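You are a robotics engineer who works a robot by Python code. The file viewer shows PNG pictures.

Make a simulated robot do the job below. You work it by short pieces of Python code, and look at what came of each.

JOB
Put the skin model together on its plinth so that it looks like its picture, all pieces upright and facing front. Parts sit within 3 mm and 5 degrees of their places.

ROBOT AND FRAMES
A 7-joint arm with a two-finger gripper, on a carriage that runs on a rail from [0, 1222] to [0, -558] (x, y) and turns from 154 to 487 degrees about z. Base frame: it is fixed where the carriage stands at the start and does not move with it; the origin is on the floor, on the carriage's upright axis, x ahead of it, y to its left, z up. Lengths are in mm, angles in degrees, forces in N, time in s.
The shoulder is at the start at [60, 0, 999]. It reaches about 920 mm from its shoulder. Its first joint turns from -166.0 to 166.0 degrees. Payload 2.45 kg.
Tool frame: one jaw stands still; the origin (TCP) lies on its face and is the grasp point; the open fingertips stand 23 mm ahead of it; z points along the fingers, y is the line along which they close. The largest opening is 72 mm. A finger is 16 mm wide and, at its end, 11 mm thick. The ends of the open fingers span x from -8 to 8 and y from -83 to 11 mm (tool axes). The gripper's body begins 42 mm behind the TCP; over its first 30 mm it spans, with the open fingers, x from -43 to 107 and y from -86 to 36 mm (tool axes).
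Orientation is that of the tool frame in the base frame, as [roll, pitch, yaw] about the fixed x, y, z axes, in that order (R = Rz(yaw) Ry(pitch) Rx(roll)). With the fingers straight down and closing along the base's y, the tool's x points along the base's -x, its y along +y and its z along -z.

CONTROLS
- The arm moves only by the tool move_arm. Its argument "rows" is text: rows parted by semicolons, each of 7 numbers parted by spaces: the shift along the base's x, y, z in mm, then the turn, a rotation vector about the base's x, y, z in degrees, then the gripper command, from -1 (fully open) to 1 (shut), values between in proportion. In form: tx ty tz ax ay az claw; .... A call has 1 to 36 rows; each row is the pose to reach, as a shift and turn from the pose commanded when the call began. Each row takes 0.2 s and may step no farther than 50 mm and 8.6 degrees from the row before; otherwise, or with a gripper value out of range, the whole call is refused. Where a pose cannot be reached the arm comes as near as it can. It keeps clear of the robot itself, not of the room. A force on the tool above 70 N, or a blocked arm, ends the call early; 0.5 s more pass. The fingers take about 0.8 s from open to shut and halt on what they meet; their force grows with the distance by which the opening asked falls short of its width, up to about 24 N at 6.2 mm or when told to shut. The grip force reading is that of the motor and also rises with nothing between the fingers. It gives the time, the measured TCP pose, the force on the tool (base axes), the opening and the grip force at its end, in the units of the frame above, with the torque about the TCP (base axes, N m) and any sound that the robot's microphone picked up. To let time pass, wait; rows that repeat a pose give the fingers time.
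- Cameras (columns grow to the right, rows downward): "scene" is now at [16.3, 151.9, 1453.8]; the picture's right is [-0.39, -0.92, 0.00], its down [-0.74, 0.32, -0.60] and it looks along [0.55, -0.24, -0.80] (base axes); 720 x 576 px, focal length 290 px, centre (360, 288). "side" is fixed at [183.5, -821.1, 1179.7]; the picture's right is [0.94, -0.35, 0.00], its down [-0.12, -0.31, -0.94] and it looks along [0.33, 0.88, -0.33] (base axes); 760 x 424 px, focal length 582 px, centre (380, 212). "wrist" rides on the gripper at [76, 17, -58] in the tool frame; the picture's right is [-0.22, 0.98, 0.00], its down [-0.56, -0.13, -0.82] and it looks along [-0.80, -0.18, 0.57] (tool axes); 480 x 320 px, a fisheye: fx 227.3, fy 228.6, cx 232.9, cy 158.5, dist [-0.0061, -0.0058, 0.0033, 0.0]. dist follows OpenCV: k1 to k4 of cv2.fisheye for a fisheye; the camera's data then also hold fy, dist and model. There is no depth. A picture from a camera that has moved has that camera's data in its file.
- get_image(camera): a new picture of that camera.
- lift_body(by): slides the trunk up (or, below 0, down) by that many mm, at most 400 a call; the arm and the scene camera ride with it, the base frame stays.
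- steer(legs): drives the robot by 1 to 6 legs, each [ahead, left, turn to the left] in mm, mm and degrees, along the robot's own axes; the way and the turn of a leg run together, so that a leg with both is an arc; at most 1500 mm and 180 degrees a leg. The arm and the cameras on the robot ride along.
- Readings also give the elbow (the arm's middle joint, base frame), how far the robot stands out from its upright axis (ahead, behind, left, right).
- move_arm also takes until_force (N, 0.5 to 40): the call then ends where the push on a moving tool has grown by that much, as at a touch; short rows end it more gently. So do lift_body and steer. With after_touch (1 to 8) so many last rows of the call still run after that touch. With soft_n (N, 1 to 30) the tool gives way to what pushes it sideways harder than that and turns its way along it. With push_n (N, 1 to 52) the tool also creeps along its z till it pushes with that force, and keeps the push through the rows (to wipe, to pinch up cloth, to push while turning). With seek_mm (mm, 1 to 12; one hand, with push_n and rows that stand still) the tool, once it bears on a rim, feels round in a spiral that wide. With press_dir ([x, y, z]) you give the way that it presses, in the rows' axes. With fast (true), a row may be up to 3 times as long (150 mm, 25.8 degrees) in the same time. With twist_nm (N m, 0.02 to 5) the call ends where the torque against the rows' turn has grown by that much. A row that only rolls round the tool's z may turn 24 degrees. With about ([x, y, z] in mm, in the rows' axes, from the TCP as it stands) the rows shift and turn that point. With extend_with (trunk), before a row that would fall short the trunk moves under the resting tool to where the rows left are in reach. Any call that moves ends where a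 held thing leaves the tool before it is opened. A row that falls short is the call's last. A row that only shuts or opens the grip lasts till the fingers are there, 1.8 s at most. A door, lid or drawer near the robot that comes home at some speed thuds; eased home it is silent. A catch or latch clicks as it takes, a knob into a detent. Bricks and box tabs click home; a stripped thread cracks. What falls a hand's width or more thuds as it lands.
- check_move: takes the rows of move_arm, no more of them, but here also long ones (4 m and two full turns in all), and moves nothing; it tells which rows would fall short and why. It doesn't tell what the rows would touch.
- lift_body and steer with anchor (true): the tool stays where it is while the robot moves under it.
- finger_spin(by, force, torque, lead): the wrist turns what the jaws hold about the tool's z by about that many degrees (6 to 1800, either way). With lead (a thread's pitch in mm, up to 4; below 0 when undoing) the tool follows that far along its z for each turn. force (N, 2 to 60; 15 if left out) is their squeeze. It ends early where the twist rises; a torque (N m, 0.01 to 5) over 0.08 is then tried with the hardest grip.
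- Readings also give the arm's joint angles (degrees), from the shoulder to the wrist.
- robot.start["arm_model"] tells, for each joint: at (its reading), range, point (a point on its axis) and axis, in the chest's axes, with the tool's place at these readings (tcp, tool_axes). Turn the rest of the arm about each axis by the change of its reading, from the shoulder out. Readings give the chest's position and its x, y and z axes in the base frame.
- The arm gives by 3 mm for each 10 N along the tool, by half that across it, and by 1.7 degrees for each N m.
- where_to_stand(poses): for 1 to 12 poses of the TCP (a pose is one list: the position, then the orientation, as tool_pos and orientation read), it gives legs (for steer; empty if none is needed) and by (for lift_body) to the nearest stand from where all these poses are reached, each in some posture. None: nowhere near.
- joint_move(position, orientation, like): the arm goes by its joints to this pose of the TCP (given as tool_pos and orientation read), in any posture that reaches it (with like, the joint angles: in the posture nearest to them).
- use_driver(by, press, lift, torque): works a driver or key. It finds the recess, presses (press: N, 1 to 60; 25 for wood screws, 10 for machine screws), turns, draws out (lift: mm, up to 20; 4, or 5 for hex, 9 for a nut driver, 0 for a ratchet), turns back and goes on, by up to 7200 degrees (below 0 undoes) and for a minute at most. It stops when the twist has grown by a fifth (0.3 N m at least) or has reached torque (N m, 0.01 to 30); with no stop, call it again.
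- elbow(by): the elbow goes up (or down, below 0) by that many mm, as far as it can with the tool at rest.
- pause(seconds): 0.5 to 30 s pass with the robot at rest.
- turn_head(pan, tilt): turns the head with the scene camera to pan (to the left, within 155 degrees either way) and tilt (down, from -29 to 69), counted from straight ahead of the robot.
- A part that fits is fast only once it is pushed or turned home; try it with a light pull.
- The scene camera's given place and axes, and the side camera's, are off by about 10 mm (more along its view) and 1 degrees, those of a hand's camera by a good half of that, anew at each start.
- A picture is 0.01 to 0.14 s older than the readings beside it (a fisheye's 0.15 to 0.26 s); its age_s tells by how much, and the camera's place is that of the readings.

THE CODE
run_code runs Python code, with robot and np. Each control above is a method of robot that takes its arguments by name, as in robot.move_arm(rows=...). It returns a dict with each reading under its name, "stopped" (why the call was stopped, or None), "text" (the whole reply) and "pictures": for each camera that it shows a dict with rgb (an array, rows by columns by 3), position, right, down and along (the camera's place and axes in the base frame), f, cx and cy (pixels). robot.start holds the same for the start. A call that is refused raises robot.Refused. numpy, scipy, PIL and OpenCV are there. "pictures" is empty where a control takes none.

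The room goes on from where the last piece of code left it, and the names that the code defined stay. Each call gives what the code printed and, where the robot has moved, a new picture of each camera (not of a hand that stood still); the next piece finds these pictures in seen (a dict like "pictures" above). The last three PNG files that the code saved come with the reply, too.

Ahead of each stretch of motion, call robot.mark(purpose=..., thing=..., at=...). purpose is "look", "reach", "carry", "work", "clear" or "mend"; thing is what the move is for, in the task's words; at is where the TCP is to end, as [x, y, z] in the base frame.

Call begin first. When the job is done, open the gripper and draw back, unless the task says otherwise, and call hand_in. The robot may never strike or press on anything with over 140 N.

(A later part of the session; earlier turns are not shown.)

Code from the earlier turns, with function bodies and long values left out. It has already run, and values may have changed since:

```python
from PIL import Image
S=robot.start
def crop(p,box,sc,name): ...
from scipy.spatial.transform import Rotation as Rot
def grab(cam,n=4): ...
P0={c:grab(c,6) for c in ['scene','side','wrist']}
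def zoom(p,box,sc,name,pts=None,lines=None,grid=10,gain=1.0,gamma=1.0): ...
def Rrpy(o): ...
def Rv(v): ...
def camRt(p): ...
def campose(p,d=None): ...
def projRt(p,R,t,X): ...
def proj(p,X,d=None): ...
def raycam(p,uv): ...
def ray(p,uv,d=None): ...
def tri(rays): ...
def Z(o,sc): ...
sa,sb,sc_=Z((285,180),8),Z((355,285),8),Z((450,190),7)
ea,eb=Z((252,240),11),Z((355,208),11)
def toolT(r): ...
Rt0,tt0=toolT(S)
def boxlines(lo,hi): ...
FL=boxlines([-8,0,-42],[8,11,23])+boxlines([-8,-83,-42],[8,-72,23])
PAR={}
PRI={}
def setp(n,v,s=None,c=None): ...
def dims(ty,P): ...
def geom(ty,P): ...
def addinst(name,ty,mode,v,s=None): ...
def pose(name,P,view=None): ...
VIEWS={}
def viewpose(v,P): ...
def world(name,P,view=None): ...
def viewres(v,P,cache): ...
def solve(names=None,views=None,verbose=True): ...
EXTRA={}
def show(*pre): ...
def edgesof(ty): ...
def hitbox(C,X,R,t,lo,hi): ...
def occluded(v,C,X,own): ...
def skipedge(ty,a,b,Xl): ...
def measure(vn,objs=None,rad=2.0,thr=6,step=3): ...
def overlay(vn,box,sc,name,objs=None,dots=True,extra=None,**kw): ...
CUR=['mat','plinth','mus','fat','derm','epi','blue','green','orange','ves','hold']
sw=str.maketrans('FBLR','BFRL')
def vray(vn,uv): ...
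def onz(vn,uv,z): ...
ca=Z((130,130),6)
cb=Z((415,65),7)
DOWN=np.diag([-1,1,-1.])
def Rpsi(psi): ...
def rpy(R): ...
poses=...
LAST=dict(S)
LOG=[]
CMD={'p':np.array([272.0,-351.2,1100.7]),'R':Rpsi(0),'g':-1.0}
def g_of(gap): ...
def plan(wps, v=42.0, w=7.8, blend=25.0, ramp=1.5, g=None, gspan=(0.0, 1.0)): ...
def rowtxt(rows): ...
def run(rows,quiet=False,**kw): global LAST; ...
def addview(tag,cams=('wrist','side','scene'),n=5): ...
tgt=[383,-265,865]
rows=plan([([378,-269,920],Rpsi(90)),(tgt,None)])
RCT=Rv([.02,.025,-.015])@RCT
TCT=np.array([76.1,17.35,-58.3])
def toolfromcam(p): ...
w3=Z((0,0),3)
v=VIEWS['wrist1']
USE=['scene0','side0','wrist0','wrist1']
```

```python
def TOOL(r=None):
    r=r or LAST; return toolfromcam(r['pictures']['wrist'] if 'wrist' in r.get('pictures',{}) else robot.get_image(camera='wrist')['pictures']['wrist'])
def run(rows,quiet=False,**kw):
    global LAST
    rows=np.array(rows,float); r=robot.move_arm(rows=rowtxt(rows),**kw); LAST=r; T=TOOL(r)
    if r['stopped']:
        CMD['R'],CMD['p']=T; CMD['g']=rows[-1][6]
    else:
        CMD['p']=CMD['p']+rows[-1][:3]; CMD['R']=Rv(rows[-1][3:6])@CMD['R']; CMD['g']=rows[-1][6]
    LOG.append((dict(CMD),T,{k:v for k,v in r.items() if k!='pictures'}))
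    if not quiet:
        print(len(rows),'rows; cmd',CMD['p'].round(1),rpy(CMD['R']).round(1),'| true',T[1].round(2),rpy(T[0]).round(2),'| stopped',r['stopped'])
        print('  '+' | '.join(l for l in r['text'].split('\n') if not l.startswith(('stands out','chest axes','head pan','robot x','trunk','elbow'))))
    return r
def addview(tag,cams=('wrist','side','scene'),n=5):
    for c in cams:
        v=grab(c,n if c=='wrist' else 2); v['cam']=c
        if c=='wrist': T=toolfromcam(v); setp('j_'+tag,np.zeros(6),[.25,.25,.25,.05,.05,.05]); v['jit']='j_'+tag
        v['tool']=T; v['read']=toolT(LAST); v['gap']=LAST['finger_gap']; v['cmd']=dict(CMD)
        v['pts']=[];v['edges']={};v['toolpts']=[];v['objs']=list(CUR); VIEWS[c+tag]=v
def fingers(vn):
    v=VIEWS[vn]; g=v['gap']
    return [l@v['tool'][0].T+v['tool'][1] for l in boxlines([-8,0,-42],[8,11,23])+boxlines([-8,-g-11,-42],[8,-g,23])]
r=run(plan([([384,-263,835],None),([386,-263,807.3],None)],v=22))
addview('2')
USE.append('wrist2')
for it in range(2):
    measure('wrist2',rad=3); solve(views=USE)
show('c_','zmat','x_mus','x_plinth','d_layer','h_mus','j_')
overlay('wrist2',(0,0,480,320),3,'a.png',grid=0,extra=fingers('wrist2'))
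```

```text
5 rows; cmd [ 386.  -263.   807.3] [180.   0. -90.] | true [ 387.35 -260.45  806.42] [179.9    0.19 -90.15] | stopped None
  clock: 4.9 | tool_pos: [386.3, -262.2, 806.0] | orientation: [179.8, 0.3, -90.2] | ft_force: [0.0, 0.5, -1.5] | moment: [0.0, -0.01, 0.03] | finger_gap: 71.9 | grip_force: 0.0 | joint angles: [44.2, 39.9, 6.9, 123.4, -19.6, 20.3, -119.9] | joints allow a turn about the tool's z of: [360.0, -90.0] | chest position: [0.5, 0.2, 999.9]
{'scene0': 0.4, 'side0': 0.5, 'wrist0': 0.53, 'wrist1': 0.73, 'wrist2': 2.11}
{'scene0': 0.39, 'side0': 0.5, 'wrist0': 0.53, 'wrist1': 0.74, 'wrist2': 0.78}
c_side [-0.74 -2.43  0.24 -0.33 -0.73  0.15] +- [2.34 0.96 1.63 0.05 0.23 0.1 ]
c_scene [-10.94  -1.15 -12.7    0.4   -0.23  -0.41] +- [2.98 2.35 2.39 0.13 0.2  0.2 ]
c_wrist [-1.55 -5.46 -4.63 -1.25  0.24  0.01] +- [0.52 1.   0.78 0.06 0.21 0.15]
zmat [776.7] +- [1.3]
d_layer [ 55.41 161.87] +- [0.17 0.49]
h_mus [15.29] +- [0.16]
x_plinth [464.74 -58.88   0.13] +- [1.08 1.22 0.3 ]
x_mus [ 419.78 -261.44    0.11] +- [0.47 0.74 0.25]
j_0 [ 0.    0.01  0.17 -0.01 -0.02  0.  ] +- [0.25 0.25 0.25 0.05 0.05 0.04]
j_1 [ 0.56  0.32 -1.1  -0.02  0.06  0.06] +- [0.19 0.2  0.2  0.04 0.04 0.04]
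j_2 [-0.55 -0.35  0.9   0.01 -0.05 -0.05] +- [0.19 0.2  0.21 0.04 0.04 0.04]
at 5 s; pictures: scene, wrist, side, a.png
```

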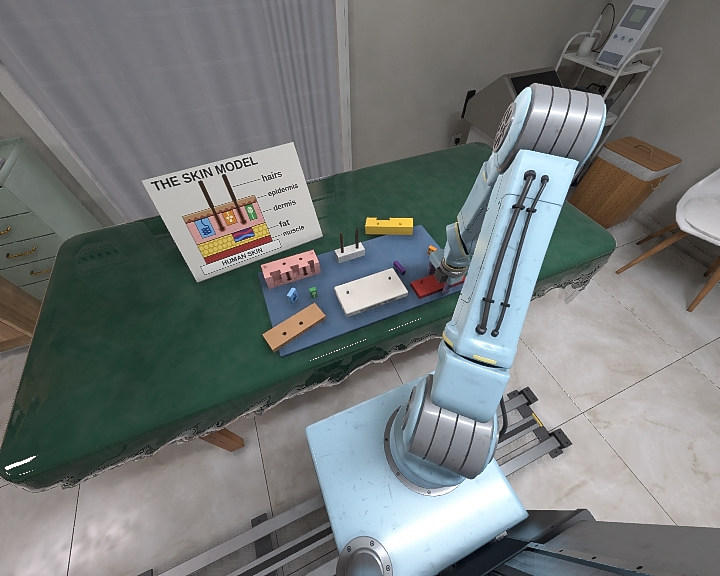

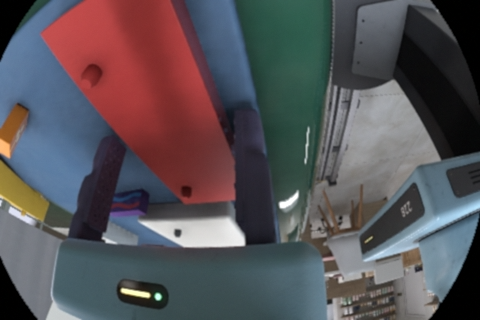

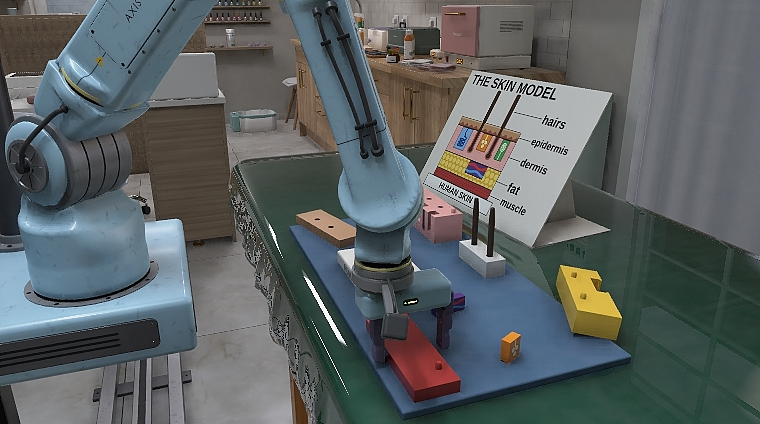

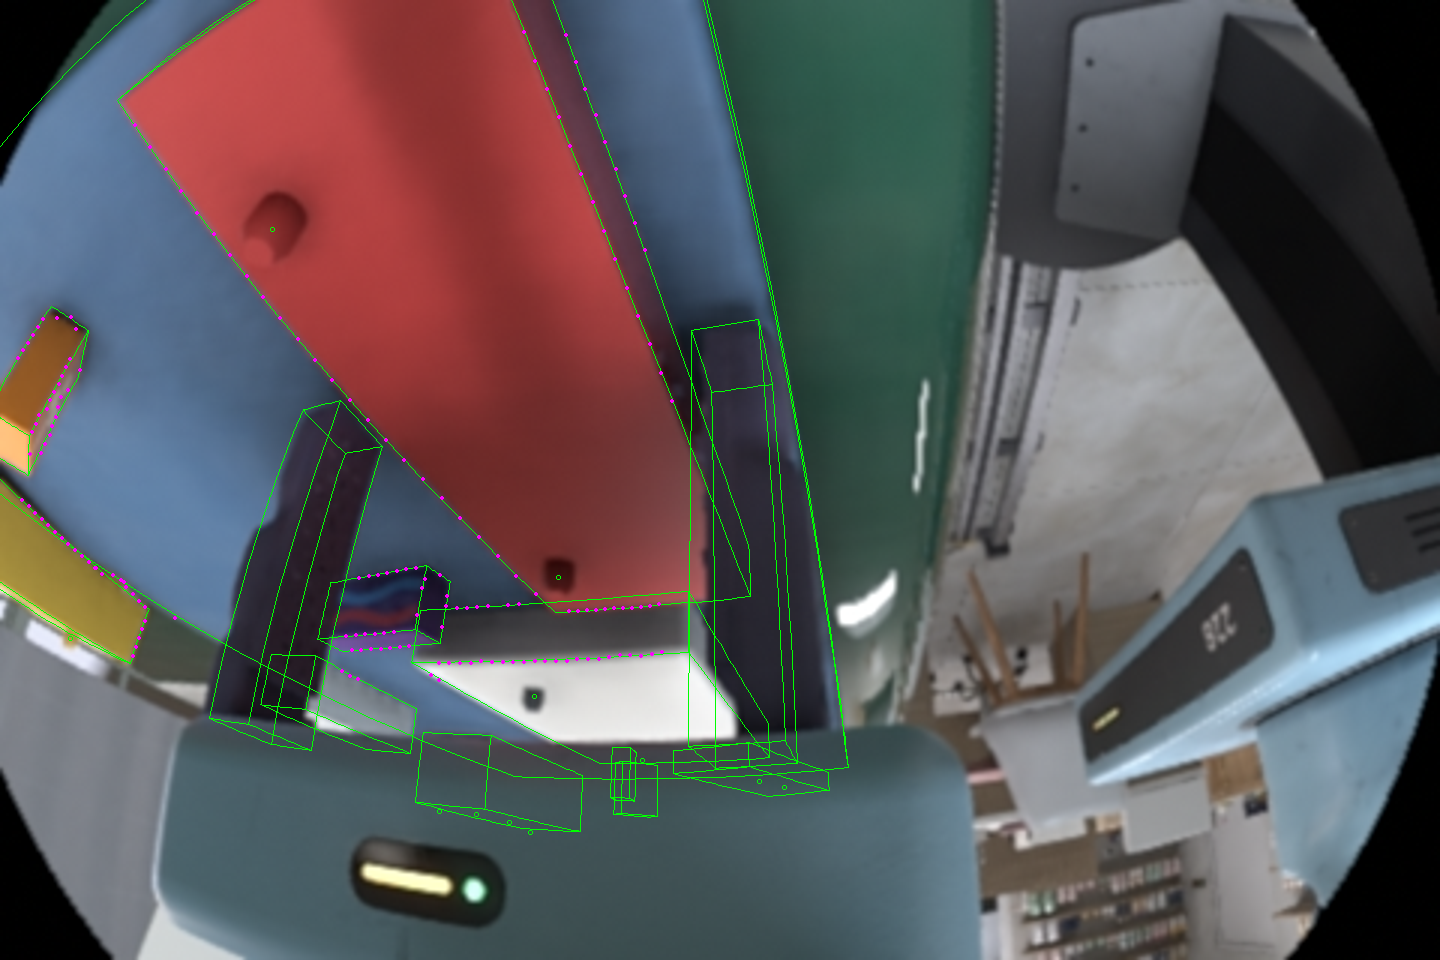

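```python
AM=S['arm_model']
def fk(r):
    q=np.array(r['joint angles'])-AM['at']; R=np.eye(3);t=np.zeros(3)
    for a,p,d in zip(AM['axis'],AM['point'],q):
        Q=Rv(np.array(a)*d); p=np.array(p); t=t+R@(p-Q@p); R=R@Q
    return R@np.array(AM['tool_axes']).T, R@np.array(AM['tcp'])+t+r['chest position']
for tag,rr in zip('012',[S,LOG[0][-1],LOG[1][-1]]):
    v=VIEWS['wrist'+tag]; F=fk(rr)
    print(tag,'read',v['read'][1],rpy(v['read'][0]).round(2),'cam',v['tool'][1].round(2),rpy(v['tool'][0]).round(2),'fk',F[1].round(2),rpy(F[0]).round(2))
print(LAST['pictures']['wrist']['position'],VIEWS['wrist2']['position'],seen['wrist']['position'],[VIEWS['scene'+t]['position'] for t in '012'])
for tag in '012': PRI['j_'+tag][1][:]=[3,3,3,.3,.3,.3]
EXTRA['W']=lambda P:(P['d_layer'][1]-160)/0.01
solve(views=USE); show('c_','zmat','x_mus','x_plinth','d_layer','h_mus','j_'); del EXTRA['W']
for tag in '012':
    v=VIEWS['wrist'+tag]; print(tag,(v['tool'][1]+PAR['j_'+tag][:3]).round(2),rpy(Rv(PAR['j_'+tag][3:])@v['tool'][0]).round(2))
```

```text
0 read [ 272.1 -351.  1100.5] [179.9   0.  180. ] cam [ 270.92 -351.85 1100.8 ] [179.88   0.02 179.98] fk [ 272.42 -351.36 1100.92] [-179.98    0.08  179.97]
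1 read [ 383.5 -264.   864.8] [179.8   0.2 -90.2] cam [ 382.31 -264.88  865.67] [179.82   0.17 -90.18] fk [ 382.77 -265.06  865.14] [179.9    0.16 -90.33]
2 read [ 386.3 -262.2  806. ] [179.8   0.3 -90.2] cam [ 387.35 -260.45  806.42] [179.9    0.19 -90.15] fk [ 387.46 -262.09  807.18] [179.96   0.15 -90.27]
Traceback (most recent call last):
  File "code12", line 11, in <module>
    print(LAST['pictures']['wrist']['position'],VIEWS['wrist2']['position'],seen['wrist']['position'],[VIEWS['scene'+t]['position'] for t in '012'])
          ~~~~~~~~~~~~~~~~^^^^^^^^^
KeyError: 'wrist'
at 5 s; pictures: none, as the robot has not moved
```

```python
print(VIEWS['wrist2']['position'],seen['wrist']['position'],[VIEWS['scene'+t]['position'] for t in '012'])
for tag in '012': PRI['j_'+tag][1][:]=[3,3,3,.3,.3,.3]
EXTRA['W']=lambda P:(P['d_layer'][1]-160)/0.01
solve(views=USE); show('c_','zmat','x_mus','x_plinth','d_layer','h_mus','j_'); del EXTRA['W']
for tag in '012':
    v=VIEWS['wrist'+tag]; print(tag,(v['tool'][1]+PAR['j_'+tag][:3]).round(2),rpy(Rv(PAR['j_'+tag][3:])@v['tool'][0]).round(2))
```

```text
[ 369.9 -336.7  864.5] [ 369.9 -336.7  864.5] [array([  16.3,  151.9, 1453.8]), array([  16.2,  152. , 1453.8]), array([  16.4,  151.9, 1453.8])]
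{'scene0': 0.39, 'side0': 0.49, 'wrist0': 0.52, 'wrist1': 0.71, 'wrist2': 0.77}
c_side [-1.37 -2.83  6.51 -0.34 -0.76  0.24] +- [2.48 0.99 2.63 0.06 0.29 0.12]
c_scene [-8.53 -3.13 -5.41  0.33 -0.11 -0.42] +- [3.62 2.93 2.19 0.15 0.22 0.25]
c_wrist [-0.13 -2.66 -4.68 -1.01  0.15  0.02] +- [1.69 1.72 2.3  0.17 0.28 0.23]
zmat [779.73] +- [1.3]
d_layer [ 54.7 160. ] +- [0.13 0.01]
h_mus [15.22] +- [0.17]
x_plinth [462.34 -61.75   0.1 ] +- [1.95 2.62 0.35]
x_mus [ 417.82 -262.25    0.08] +- [1.19 2.44 0.31]
j_0 [-0.35 -0.12 -0.53 -0.15  0.04 -0.01] +- [2.07 2.47 1.72 0.18 0.2  0.17]
j_1 [ 0.46 -0.56 -2.22  0.26  0.05  0.09] +- [1.72 1.86 1.6  0.18 0.17 0.17]
j_2 [-1.01 -1.53  1.23  0.2   0.05 -0.03] +- [1.73 1.86 1.61 0.18 0.18 0.18]
0 [ 270.57 -351.97 1100.27] [-179.97   -0.02  179.97]
1 [ 382.77 -265.44  863.45] [179.77   0.43 -90.09]
2 [ 386.34 -261.98  807.65] [179.85   0.38 -90.18]
at 5 s; pictures: none, as the robot has not moved
```

```python
q=grab('wrist',5); print(q['age_s'],q['std'],VIEWS['wrist2']['age_s'],VIEWS['wrist2']['std'],VIEWS['wrist1']['std'])
d=np.abs(q['rgb'].astype(float)-VIEWS['wrist2']['rgb']); print(d.mean())
Image.fromarray(np.clip(d*8,0,255).astype(np.uint8)).resize((960,640)).save('a.png')
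for tag,rr in zip('012',[S,LOG[0][-1],LOG[1][-1]]): VIEWS['side'+tag]['tool']=fk(rr)
overlay('side2',(355,280,475,380),11,'b.png',grid=10,extra=fingers('side2'),gamma=.6,objs=['mus'])
overlay('side1',(355,240,475,340),11,'c.png',grid=10,extra=fingers('side1'),gamma=.6,objs=['mus'])
for vn in ['wrist1','wrist2']:
    v=VIEWS[vn]; R,t=viewpose(v,PAR)
    for o,e in v['edges'].items():
        if not len(e['t']): continue
        idx,X=world(o,PAR,v); nm=list(idx); res=((projRt(v,R,t,X[e['i']]*(1-e['t'][:,None])+X[e['j']]*e['t'][:,None])-e['uv'])*e['n']).sum(1)
        print(vn,o,[(nm[i]+nm[j],int(m.sum()),round(float(res[m].mean()),2)) for i,j in sorted(set(zip(e['i'],e['j']))) for m in [(e['i']==i)&(e['j']==j)]])
```

```text
0.217 2.0981970368444403 0.217 3.2289288062735775 2.807547454326566
4.997124565972222
wrist1 mat [('FRTBRT', 2, 1.46), ('BLTBRT', 5, -0.16)]
wrist1 plinth [('FRTBRT', 24, -0.2), ('FRDBRD', 10, 1.16), ('BLTBRT', 23, 0.17), ('BRTBRD', 1, -0.51)]
wrist1 mus [('FLTFRT', 13, -0.13), ('FLTBLT', 11, -0.01), ('FLDFRD', 13, 0.12), ('BLTBRT', 23, 0.03)]
wrist1 fat [('FLTFRT', 11, 0.48), ('FLDBLD', 3, -0.18), ('FRTBRT', 4, -0.19), ('BLTBLD', 1, -0.14), ('BLTBRT', 21, 0.05), ('BLDBRD', 23, 0.02), ('BRTBRD', 4, -0.11)]
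wrist1 derm [('FLDFRD', 2, -0.01), ('FRDBRD', 5, -0.29), ('BRTBRD', 1, 0.05)]
wrist1 orange [('FLTFLD', 8, -0.01), ('FLTFRT', 4, -0.09), ('FLTBLT', 3, 0.44), ('FLDBLD', 2, -0.56), ('FRTBRT', 2, -0.52), ('BLTBLD', 4, -0.19), ('BLTBRT', 1, -0.08), ('BLDBRD', 1, 0.1), ('BRTBRD', 4, 0.41)]
wrist1 ves [('FLTFLD', 2, 0.18), ('FLTFRT', 7, -0.1), ('FLTBLT', 1, 0.18), ('FLDFRD', 6, 0.29), ('FLDBLD', 1, -0.4), ('BLTBLD', 4, 0.13), ('BLTBRT', 8, 0.01)]
wrist1 hold [('FLTFLD', 3, 0.16), ('FLTFRT', 8, -0.05), ('FLTBLT', 2, 0.14), ('FLDFRD', 9, 0.08), ('BLTBRT', 4, 0.17)]
wrist2 mat [('BLTBRT', 4, 1.04)]
wrist2 plinth [('FRTBRT', 22, 0.25), ('FRDBRD', 6, -0.18), ('BLTBRT', 2, 0.46)]
wrist2 mus [('FLTFRT', 14, 0.08), ('FLTBLT', 11, -0.03), ('FLDFRD', 9, -0.23), ('BLTBRT', 24, -0.04)]
wrist2 fat [('BLDBRD', 18, 0.21), ('BRTBRD', 5, -0.01)]
wrist2 orange [('FLTFLD', 6, 0.06), ('FLDBLD', 3, -1.17), ('BLTBLD', 10, -0.16), ('BLTBRT', 1, 0.33), ('BLDBRD', 1, 0.13), ('BRTBRD', 8, 0.4)]
wrist2 ves [('FLTFLD', 3, -0.01), ('FLTFRT', 6, -0.01), ('FLDFRD', 7, 0.02), ('FLDBLD', 1, -0.13), ('BLTBLD', 3, 0.07), ('BLTBRT', 7, 0.03)]
wrist2 hold [('FLDFRD', 3, 0.12)]
at 5 s; pictures: a.png, b.png, c.png
```

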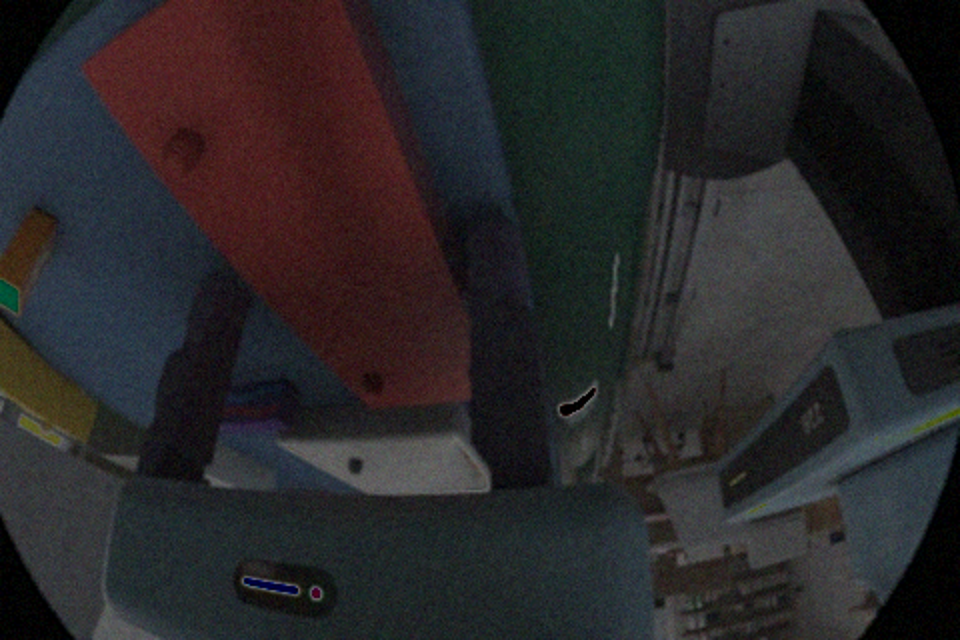

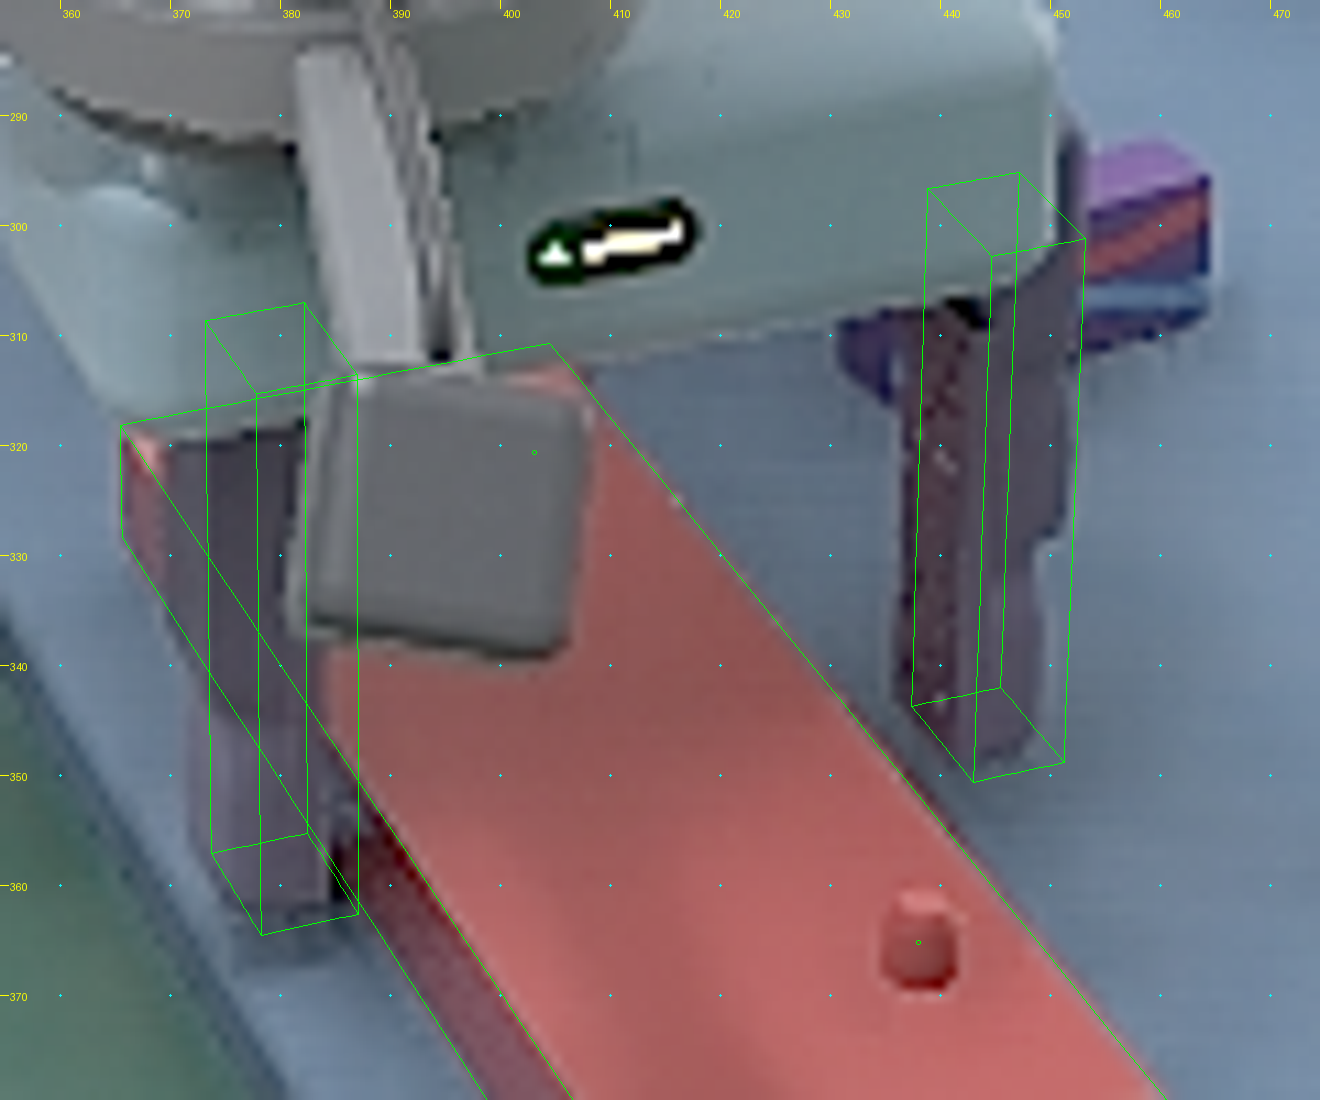

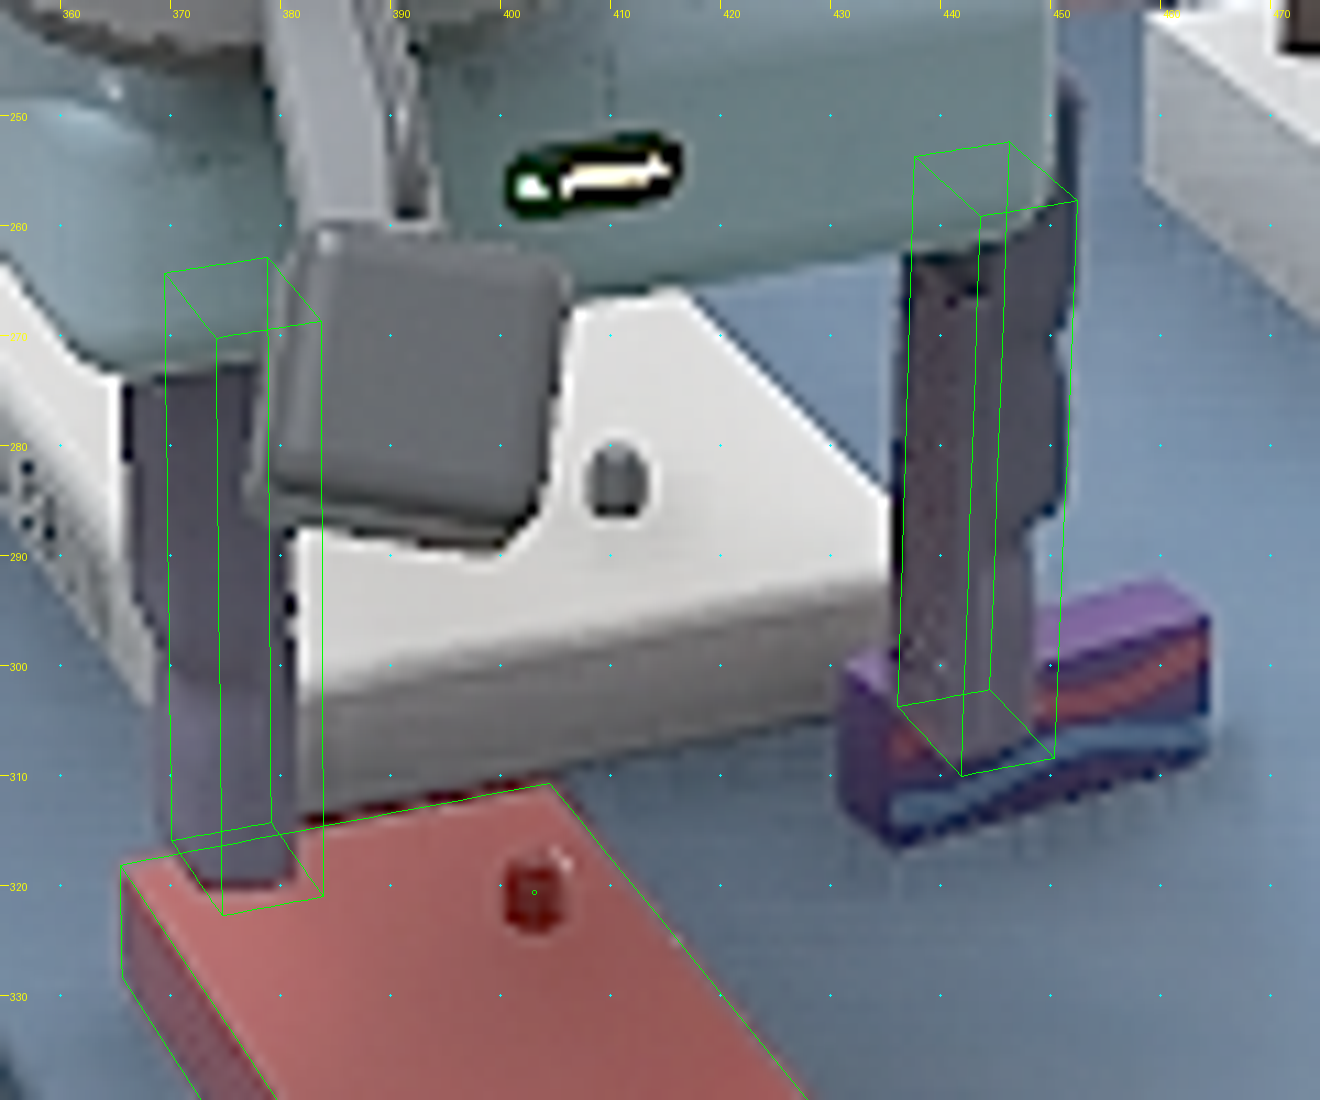

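```python
r=robot.pause(seconds=0.5); print(r['text'])
q2=grab('wrist',5); print(q2['age_s'],q2['position'],toolfromcam(q2)[1],fk(r)[1])
a=q['rgb'].astype(float);b=q2['rgb'].astype(float); d=np.abs(a-b*a.mean()/b.mean()); print(d.mean())
Image.fromarray(np.clip(d*8,0,255).astype(np.uint8)).resize((960,640)).save('a.png')
```

```text
clock: 5.4
tool_pos: [386.2, -262.3, 806.3]
orientation: [179.9, 0.2, -90.2]
ft_force: [-0.3, -0.3, -0.7]
mean force: [-0.27, 0.09, -0.12]
moment: [0.0, 0.01, 0.01]
finger_gap: 71.9
grip_force: 0.0
joint angles: [44.2, 39.8, 6.9, 123.4, -19.6, 20.3, -119.9]
elbow: [267.8, -199.2, 1284.9]
trunk travel left (down, up): [-482.0, 108.0]
robot x, y, heading: [7.1, -3.7, -0.1]
stands out: [473.0, 228.0, 1432.0, 768.0]
chest position: [0.4, 0.2, 999.9]
chest axes: [[1.0, 0.0, 0.0], [0.0, 1.0, 0.0], [0.0, 0.0, 1.0]]
head pan, tilt: [-23.2, 53.2]
0.193 [ 369.7 -336.8  864.8] [ 387.19403008 -260.5856428   806.69274428] [ 387.59920295 -262.32485601  807.91142788]
2.8369072869724823
at 5 s; pictures: scene, wrist, side, a.png
```

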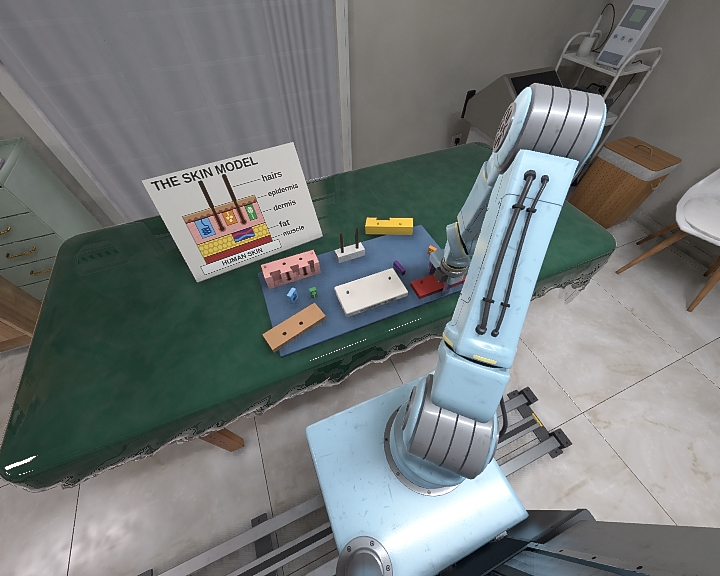

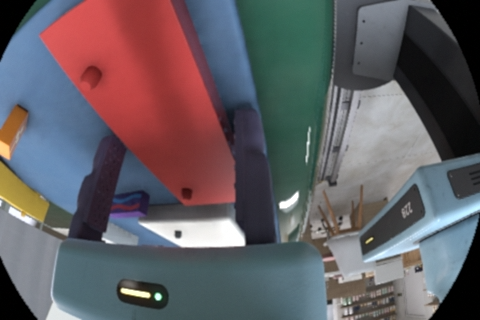

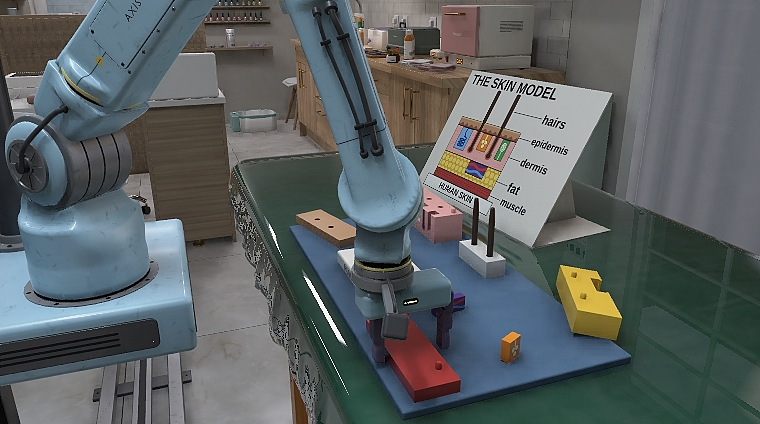

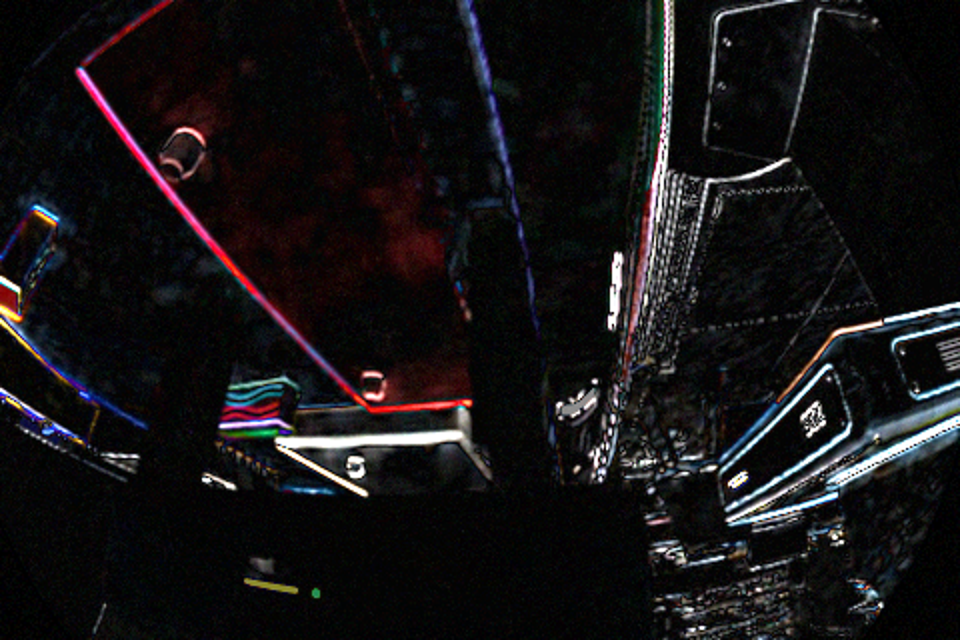

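```python
LAST=r
off=np.array([272.3,-351.35,1100.8])-np.array([270.92,-351.85,1100.8]); CMD['p']=CMD['p']+off
def TOOL(r=None,pic=None,cmd=None):
    r=r or LAST; C=toolfromcam(pic or robot.get_image(camera='wrist')['pictures']['wrist']); F=fk(r); T=toolT(r)
    p=.76*F[1]+.14*T[1]+.1*C[1]
    if cmd is not None and np.linalg.norm(cmd-p)<1.5: p=.65*p+.35*cmd
    return Rot.from_matrix([C[0],T[0],F[0]]).mean().as_matrix(),p
VIEWS['wrist2'].update({k:q2[k] for k in q2})
def setview(tag,T):
    for c in('wrist','side','scene'):
        if c+tag in VIEWS: VIEWS[c+tag]['tool']=T
    v=VIEWS['wrist'+tag]; Rc=T[0]@RCT; v['position']=T[1]+T[0]@TCT; v['right'],v['down'],v['along']=Rc.T
for tag,rr,c in zip('012',[S,LOG[0][-1],r],[np.array([272.3,-351.35,1100.8]),np.array([381.92,-265.65,865.1])+off,CMD['p']]):
    T=TOOL(rr,VIEWS['wrist'+tag],c); setview(tag,T); print(T[1].round(2),rpy(T[0]).round(2))
    setp('j_'+tag,np.zeros(6),[.3,.3,.3,.05,.05,.05])
setp('j_1',[0,0,.8,0,0,0],[.4,.4,1.2,.08,.08,.2])
def addview(tag,cams=('wrist','side','scene'),n=4):
    for c in cams:
        v=grab(c,n if c=='wrist' else 2); v['cam']=c
        if c=='wrist': T=TOOL(LAST,v,CMD['p']); setp('j_'+tag,np.zeros(6),[.3,.3,.35,.05,.05,.05]); v['jit']='j_'+tag
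        if c=='scene':
            v['position']=P0['scene']['position']+[0,0,round((LAST['chest position'][2]-999.9)*2)/2]
            for k in('right','down','along'): v[k]=P0['scene'][k]
        v['read']=toolT(LAST); v['gap']=LAST['finger_gap']; v['cmd']=dict(CMD)
        v['pts']=[];v['edges']={};v['toolpts']=[];v['objs']=list(CUR); VIEWS[c+tag]=v
    setview(tag,T)
def run(rows,quiet=False,**kw):
    global LAST
    rows=np.array(rows,float); r=robot.move_arm(rows=rowtxt(rows),**kw); LAST=r; T=TOOL(r)
    if r['stopped']:
        CMD['R'],CMD['p']=T; CMD['g']=rows[-1][6]
    else:
        CMD['p']=CMD['p']+rows[-1][:3]; CMD['R']=Rv(rows[-1][3:6])@CMD['R']; CMD['g']=rows[-1][6]
    LOG.append((dict(CMD),T,{k:v for k,v in r.items() if k!='pictures'}))
    if not quiet:
        print(len(rows),'rows; cmd',CMD['p'].round(1),rpy(CMD['R']).round(1),'| est',T[1].round(2),rpy(T[0]).round(2),'| stopped',r['stopped'])
        print('  '+' | '.join(l for l in r['text'].split('\n') if not l.startswith(('stands out','chest axes','head pan','robot x','trunk','elbow'))))
    return r
def ease(rows,last=0.25):
    # soft landing: the last bit of the way is made in two ever smaller steps
    rows=np.array(rows,float); prev=rows[-2] if len(rows)>1 else np.r_[np.zeros(6),rows[-1][6]]
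    d=rows[-1]-prev; d[6]=0; L=max(np.linalg.norm(d[:3]),2*np.linalg.norm(d[3:6]))
    if L<=last*1.5: return rows
    return np.vstack([rows[:-1],rows[-1]-d*last/L,rows[-1]])
for it in range(3):
    measure('wrist2',rad=3); measure('wrist1'); solve(views=USE)
show('c_','zmat','x_mus','x_plinth','d_layer','h_mus','j_')
overlay('wrist2',(0,0,480,320),3,'a.png',grid=0,extra=fingers('wrist2'),gamma=.7)
```

```text
[ 272.25 -351.36 1100.83] [179.93   0.03 179.99]
[ 382.99 -264.98  865.13] [179.84   0.18 -90.24]
[ 387.37 -262.27  807.47] [179.96   0.15 -90.21]
{'scene0': 0.39, 'side0': 0.49, 'wrist0': 0.53, 'wrist1': 0.93, 'wrist2': 0.92}
{'scene0': 0.39, 'side0': 0.49, 'wrist0': 0.52, 'wrist1': 0.8, 'wrist2': 0.85}
{'scene0': 0.39, 'side0': 0.49, 'wrist0': 0.52, 'wrist1': 0.7, 'wrist2': 0.85}
c_side [-0.81 -3.3   6.35 -0.34 -0.67  0.17] +- [2.32 0.94 1.69 0.05 0.23 0.1 ]
c_scene [-7.91 -3.56 -4.22  0.43 -0.15 -0.36] +- [2.98 2.35 2.43 0.13 0.2  0.2 ]
c_wrist [-1.29 -3.82 -4.3  -1.14  0.09 -0.  ] +- [0.55 1.02 0.8  0.06 0.21 0.15]
zmat [780.25] +- [1.31]
d_layer [ 54.74 159.83] +- [0.17 0.51]
h_mus [15.18] +- [0.16]
x_plinth [464.19 -62.69   0.06] +- [1.11 1.25 0.3 ]
x_mus [ 419.55 -262.94    0.04] +- [0.51 0.77 0.25]
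j_0 [-0.01 -0.   -0.02 -0.01  0.01 -0.01] +- [0.3  0.3  0.3  0.05 0.05 0.04]
j_1 [ 0.19 -0.27 -0.33  0.03  0.03  0.08] +- [0.25 0.28 0.33 0.06 0.06 0.07]
j_2 [-0.1   0.13  0.07  0.01  0.    0.  ] +- [0.24 0.25 0.29 0.04 0.04 0.04]
at 5 s; pictures: a.png
```

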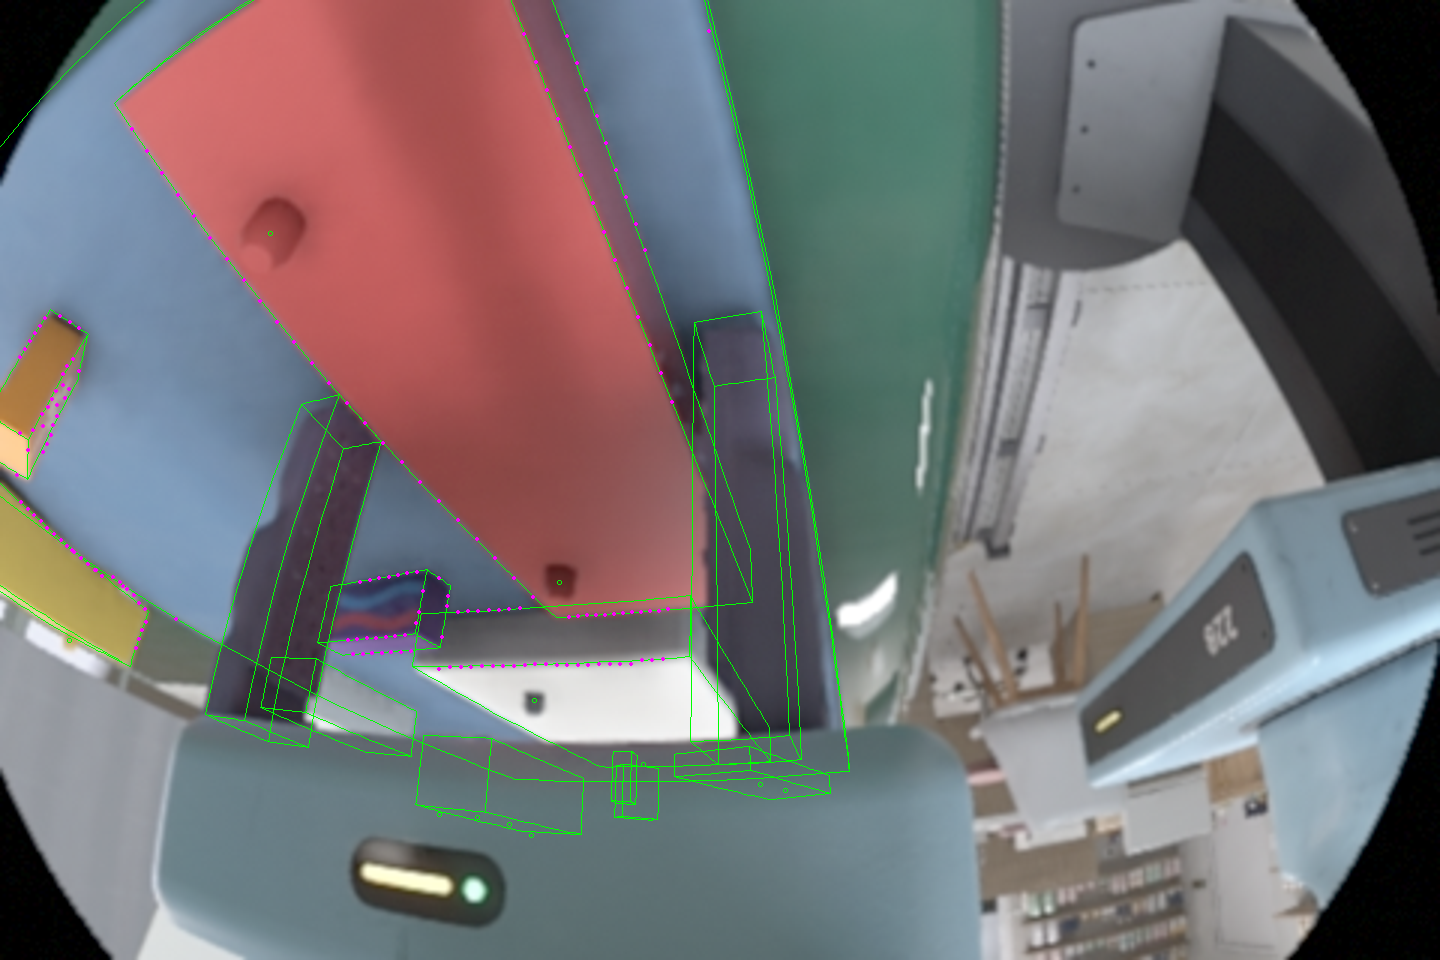

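```python
def close_rows(d,g=1.0,n=4):
    d=np.array(d,float); return [np.r_[d*min(1,(i+1)/1.3),0,0,0,g] for i in range(n)]
r=run([[3.2,-.3,-.7,0,0,0,g_of(66)],[4.6,-.5,-1,0,0,0,g_of(57)],[4.6,-.5,-1,0,0,0,1]])
assert 50<r['finger_gap']<57
zg=CMD['p'][2]; x0,y0=CMD['p'][:2]
tg=np.array([x0+PAR['x_plinth'][0]-PAR['x_mus'][0],y0+PAR['x_plinth'][1]-PAR['x_mus'][1],zg+19.5])
robot.mark(purpose='carry',thing='muscle layer',at=tg.round(1).tolist())
r=run(ease(plan([([x0,y0,zg+62],None),(tg+[0,0,42],None),(tg+[0,0,18],None)],v=36,blend=[28,20])))
addinst('musH','mus','hand',[0,-27.3,26.2,-90,0,0],[5,5,5,5,5,5])
CUR[CUR.index('mus')]='musH'
addview('3')
overlay('wrist3',(0,0,480,320),3,'a.png',grid=0,extra=fingers('wrist3'),gamma=.7)
overlay('side3',(320,200,470,330),9,'b.png',grid=0,objs=['musH','plinth'],gamma=.7)
```

```text
3 rows; cmd [ 392.  -263.   806.3] [180.   0. -90.] | est [ 392.38 -262.88  806.65] [179.97   0.12 -90.2 ] | stopped None
  clock: 6.9 | tool_pos: [392.5, -263.5, 806.0] | orientation: [179.9, 0.2, -90.2] | ft_force: [0.4, 0.1, 0.7] | moment: [0.07, 0.0, -0.03] | finger_gap: 54.3 | grip_force: 23.7 | joint angles: [43.9, 40.2, 7.0, 122.6, -19.7, 20.8, -119.8] | joints allow a turn about the tool's z of: [360.0, -90.0] | chest position: [0.4, 0.2, 999.9]
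11 rows; cmd [436.6 -62.7 843.8] [180.   0. -90.] | est [436.18 -62.72 842.91] [179.85   0.12 -90.23] | stopped None
  clock: 9.3 | tool_pos: [434.6, -63.3, 842.0] | orientation: [179.8, 0.2, -90.2] | ft_force: [-0.5, -0.1, -1.1] | moment: [0.04, 0.05, -0.02] | finger_gap: 54.3 | grip_force: 23.9 | joint angles: [15.3, 32.4, 7.1, 130.5, -17.4, 20.6, -92.6] | joints allow a turn about the tool's z of: [360.0, -120.0] | chest position: [0.5, 0.2, 999.9]
at 9 s; pictures: scene, wrist, side, a.png, b.png
```

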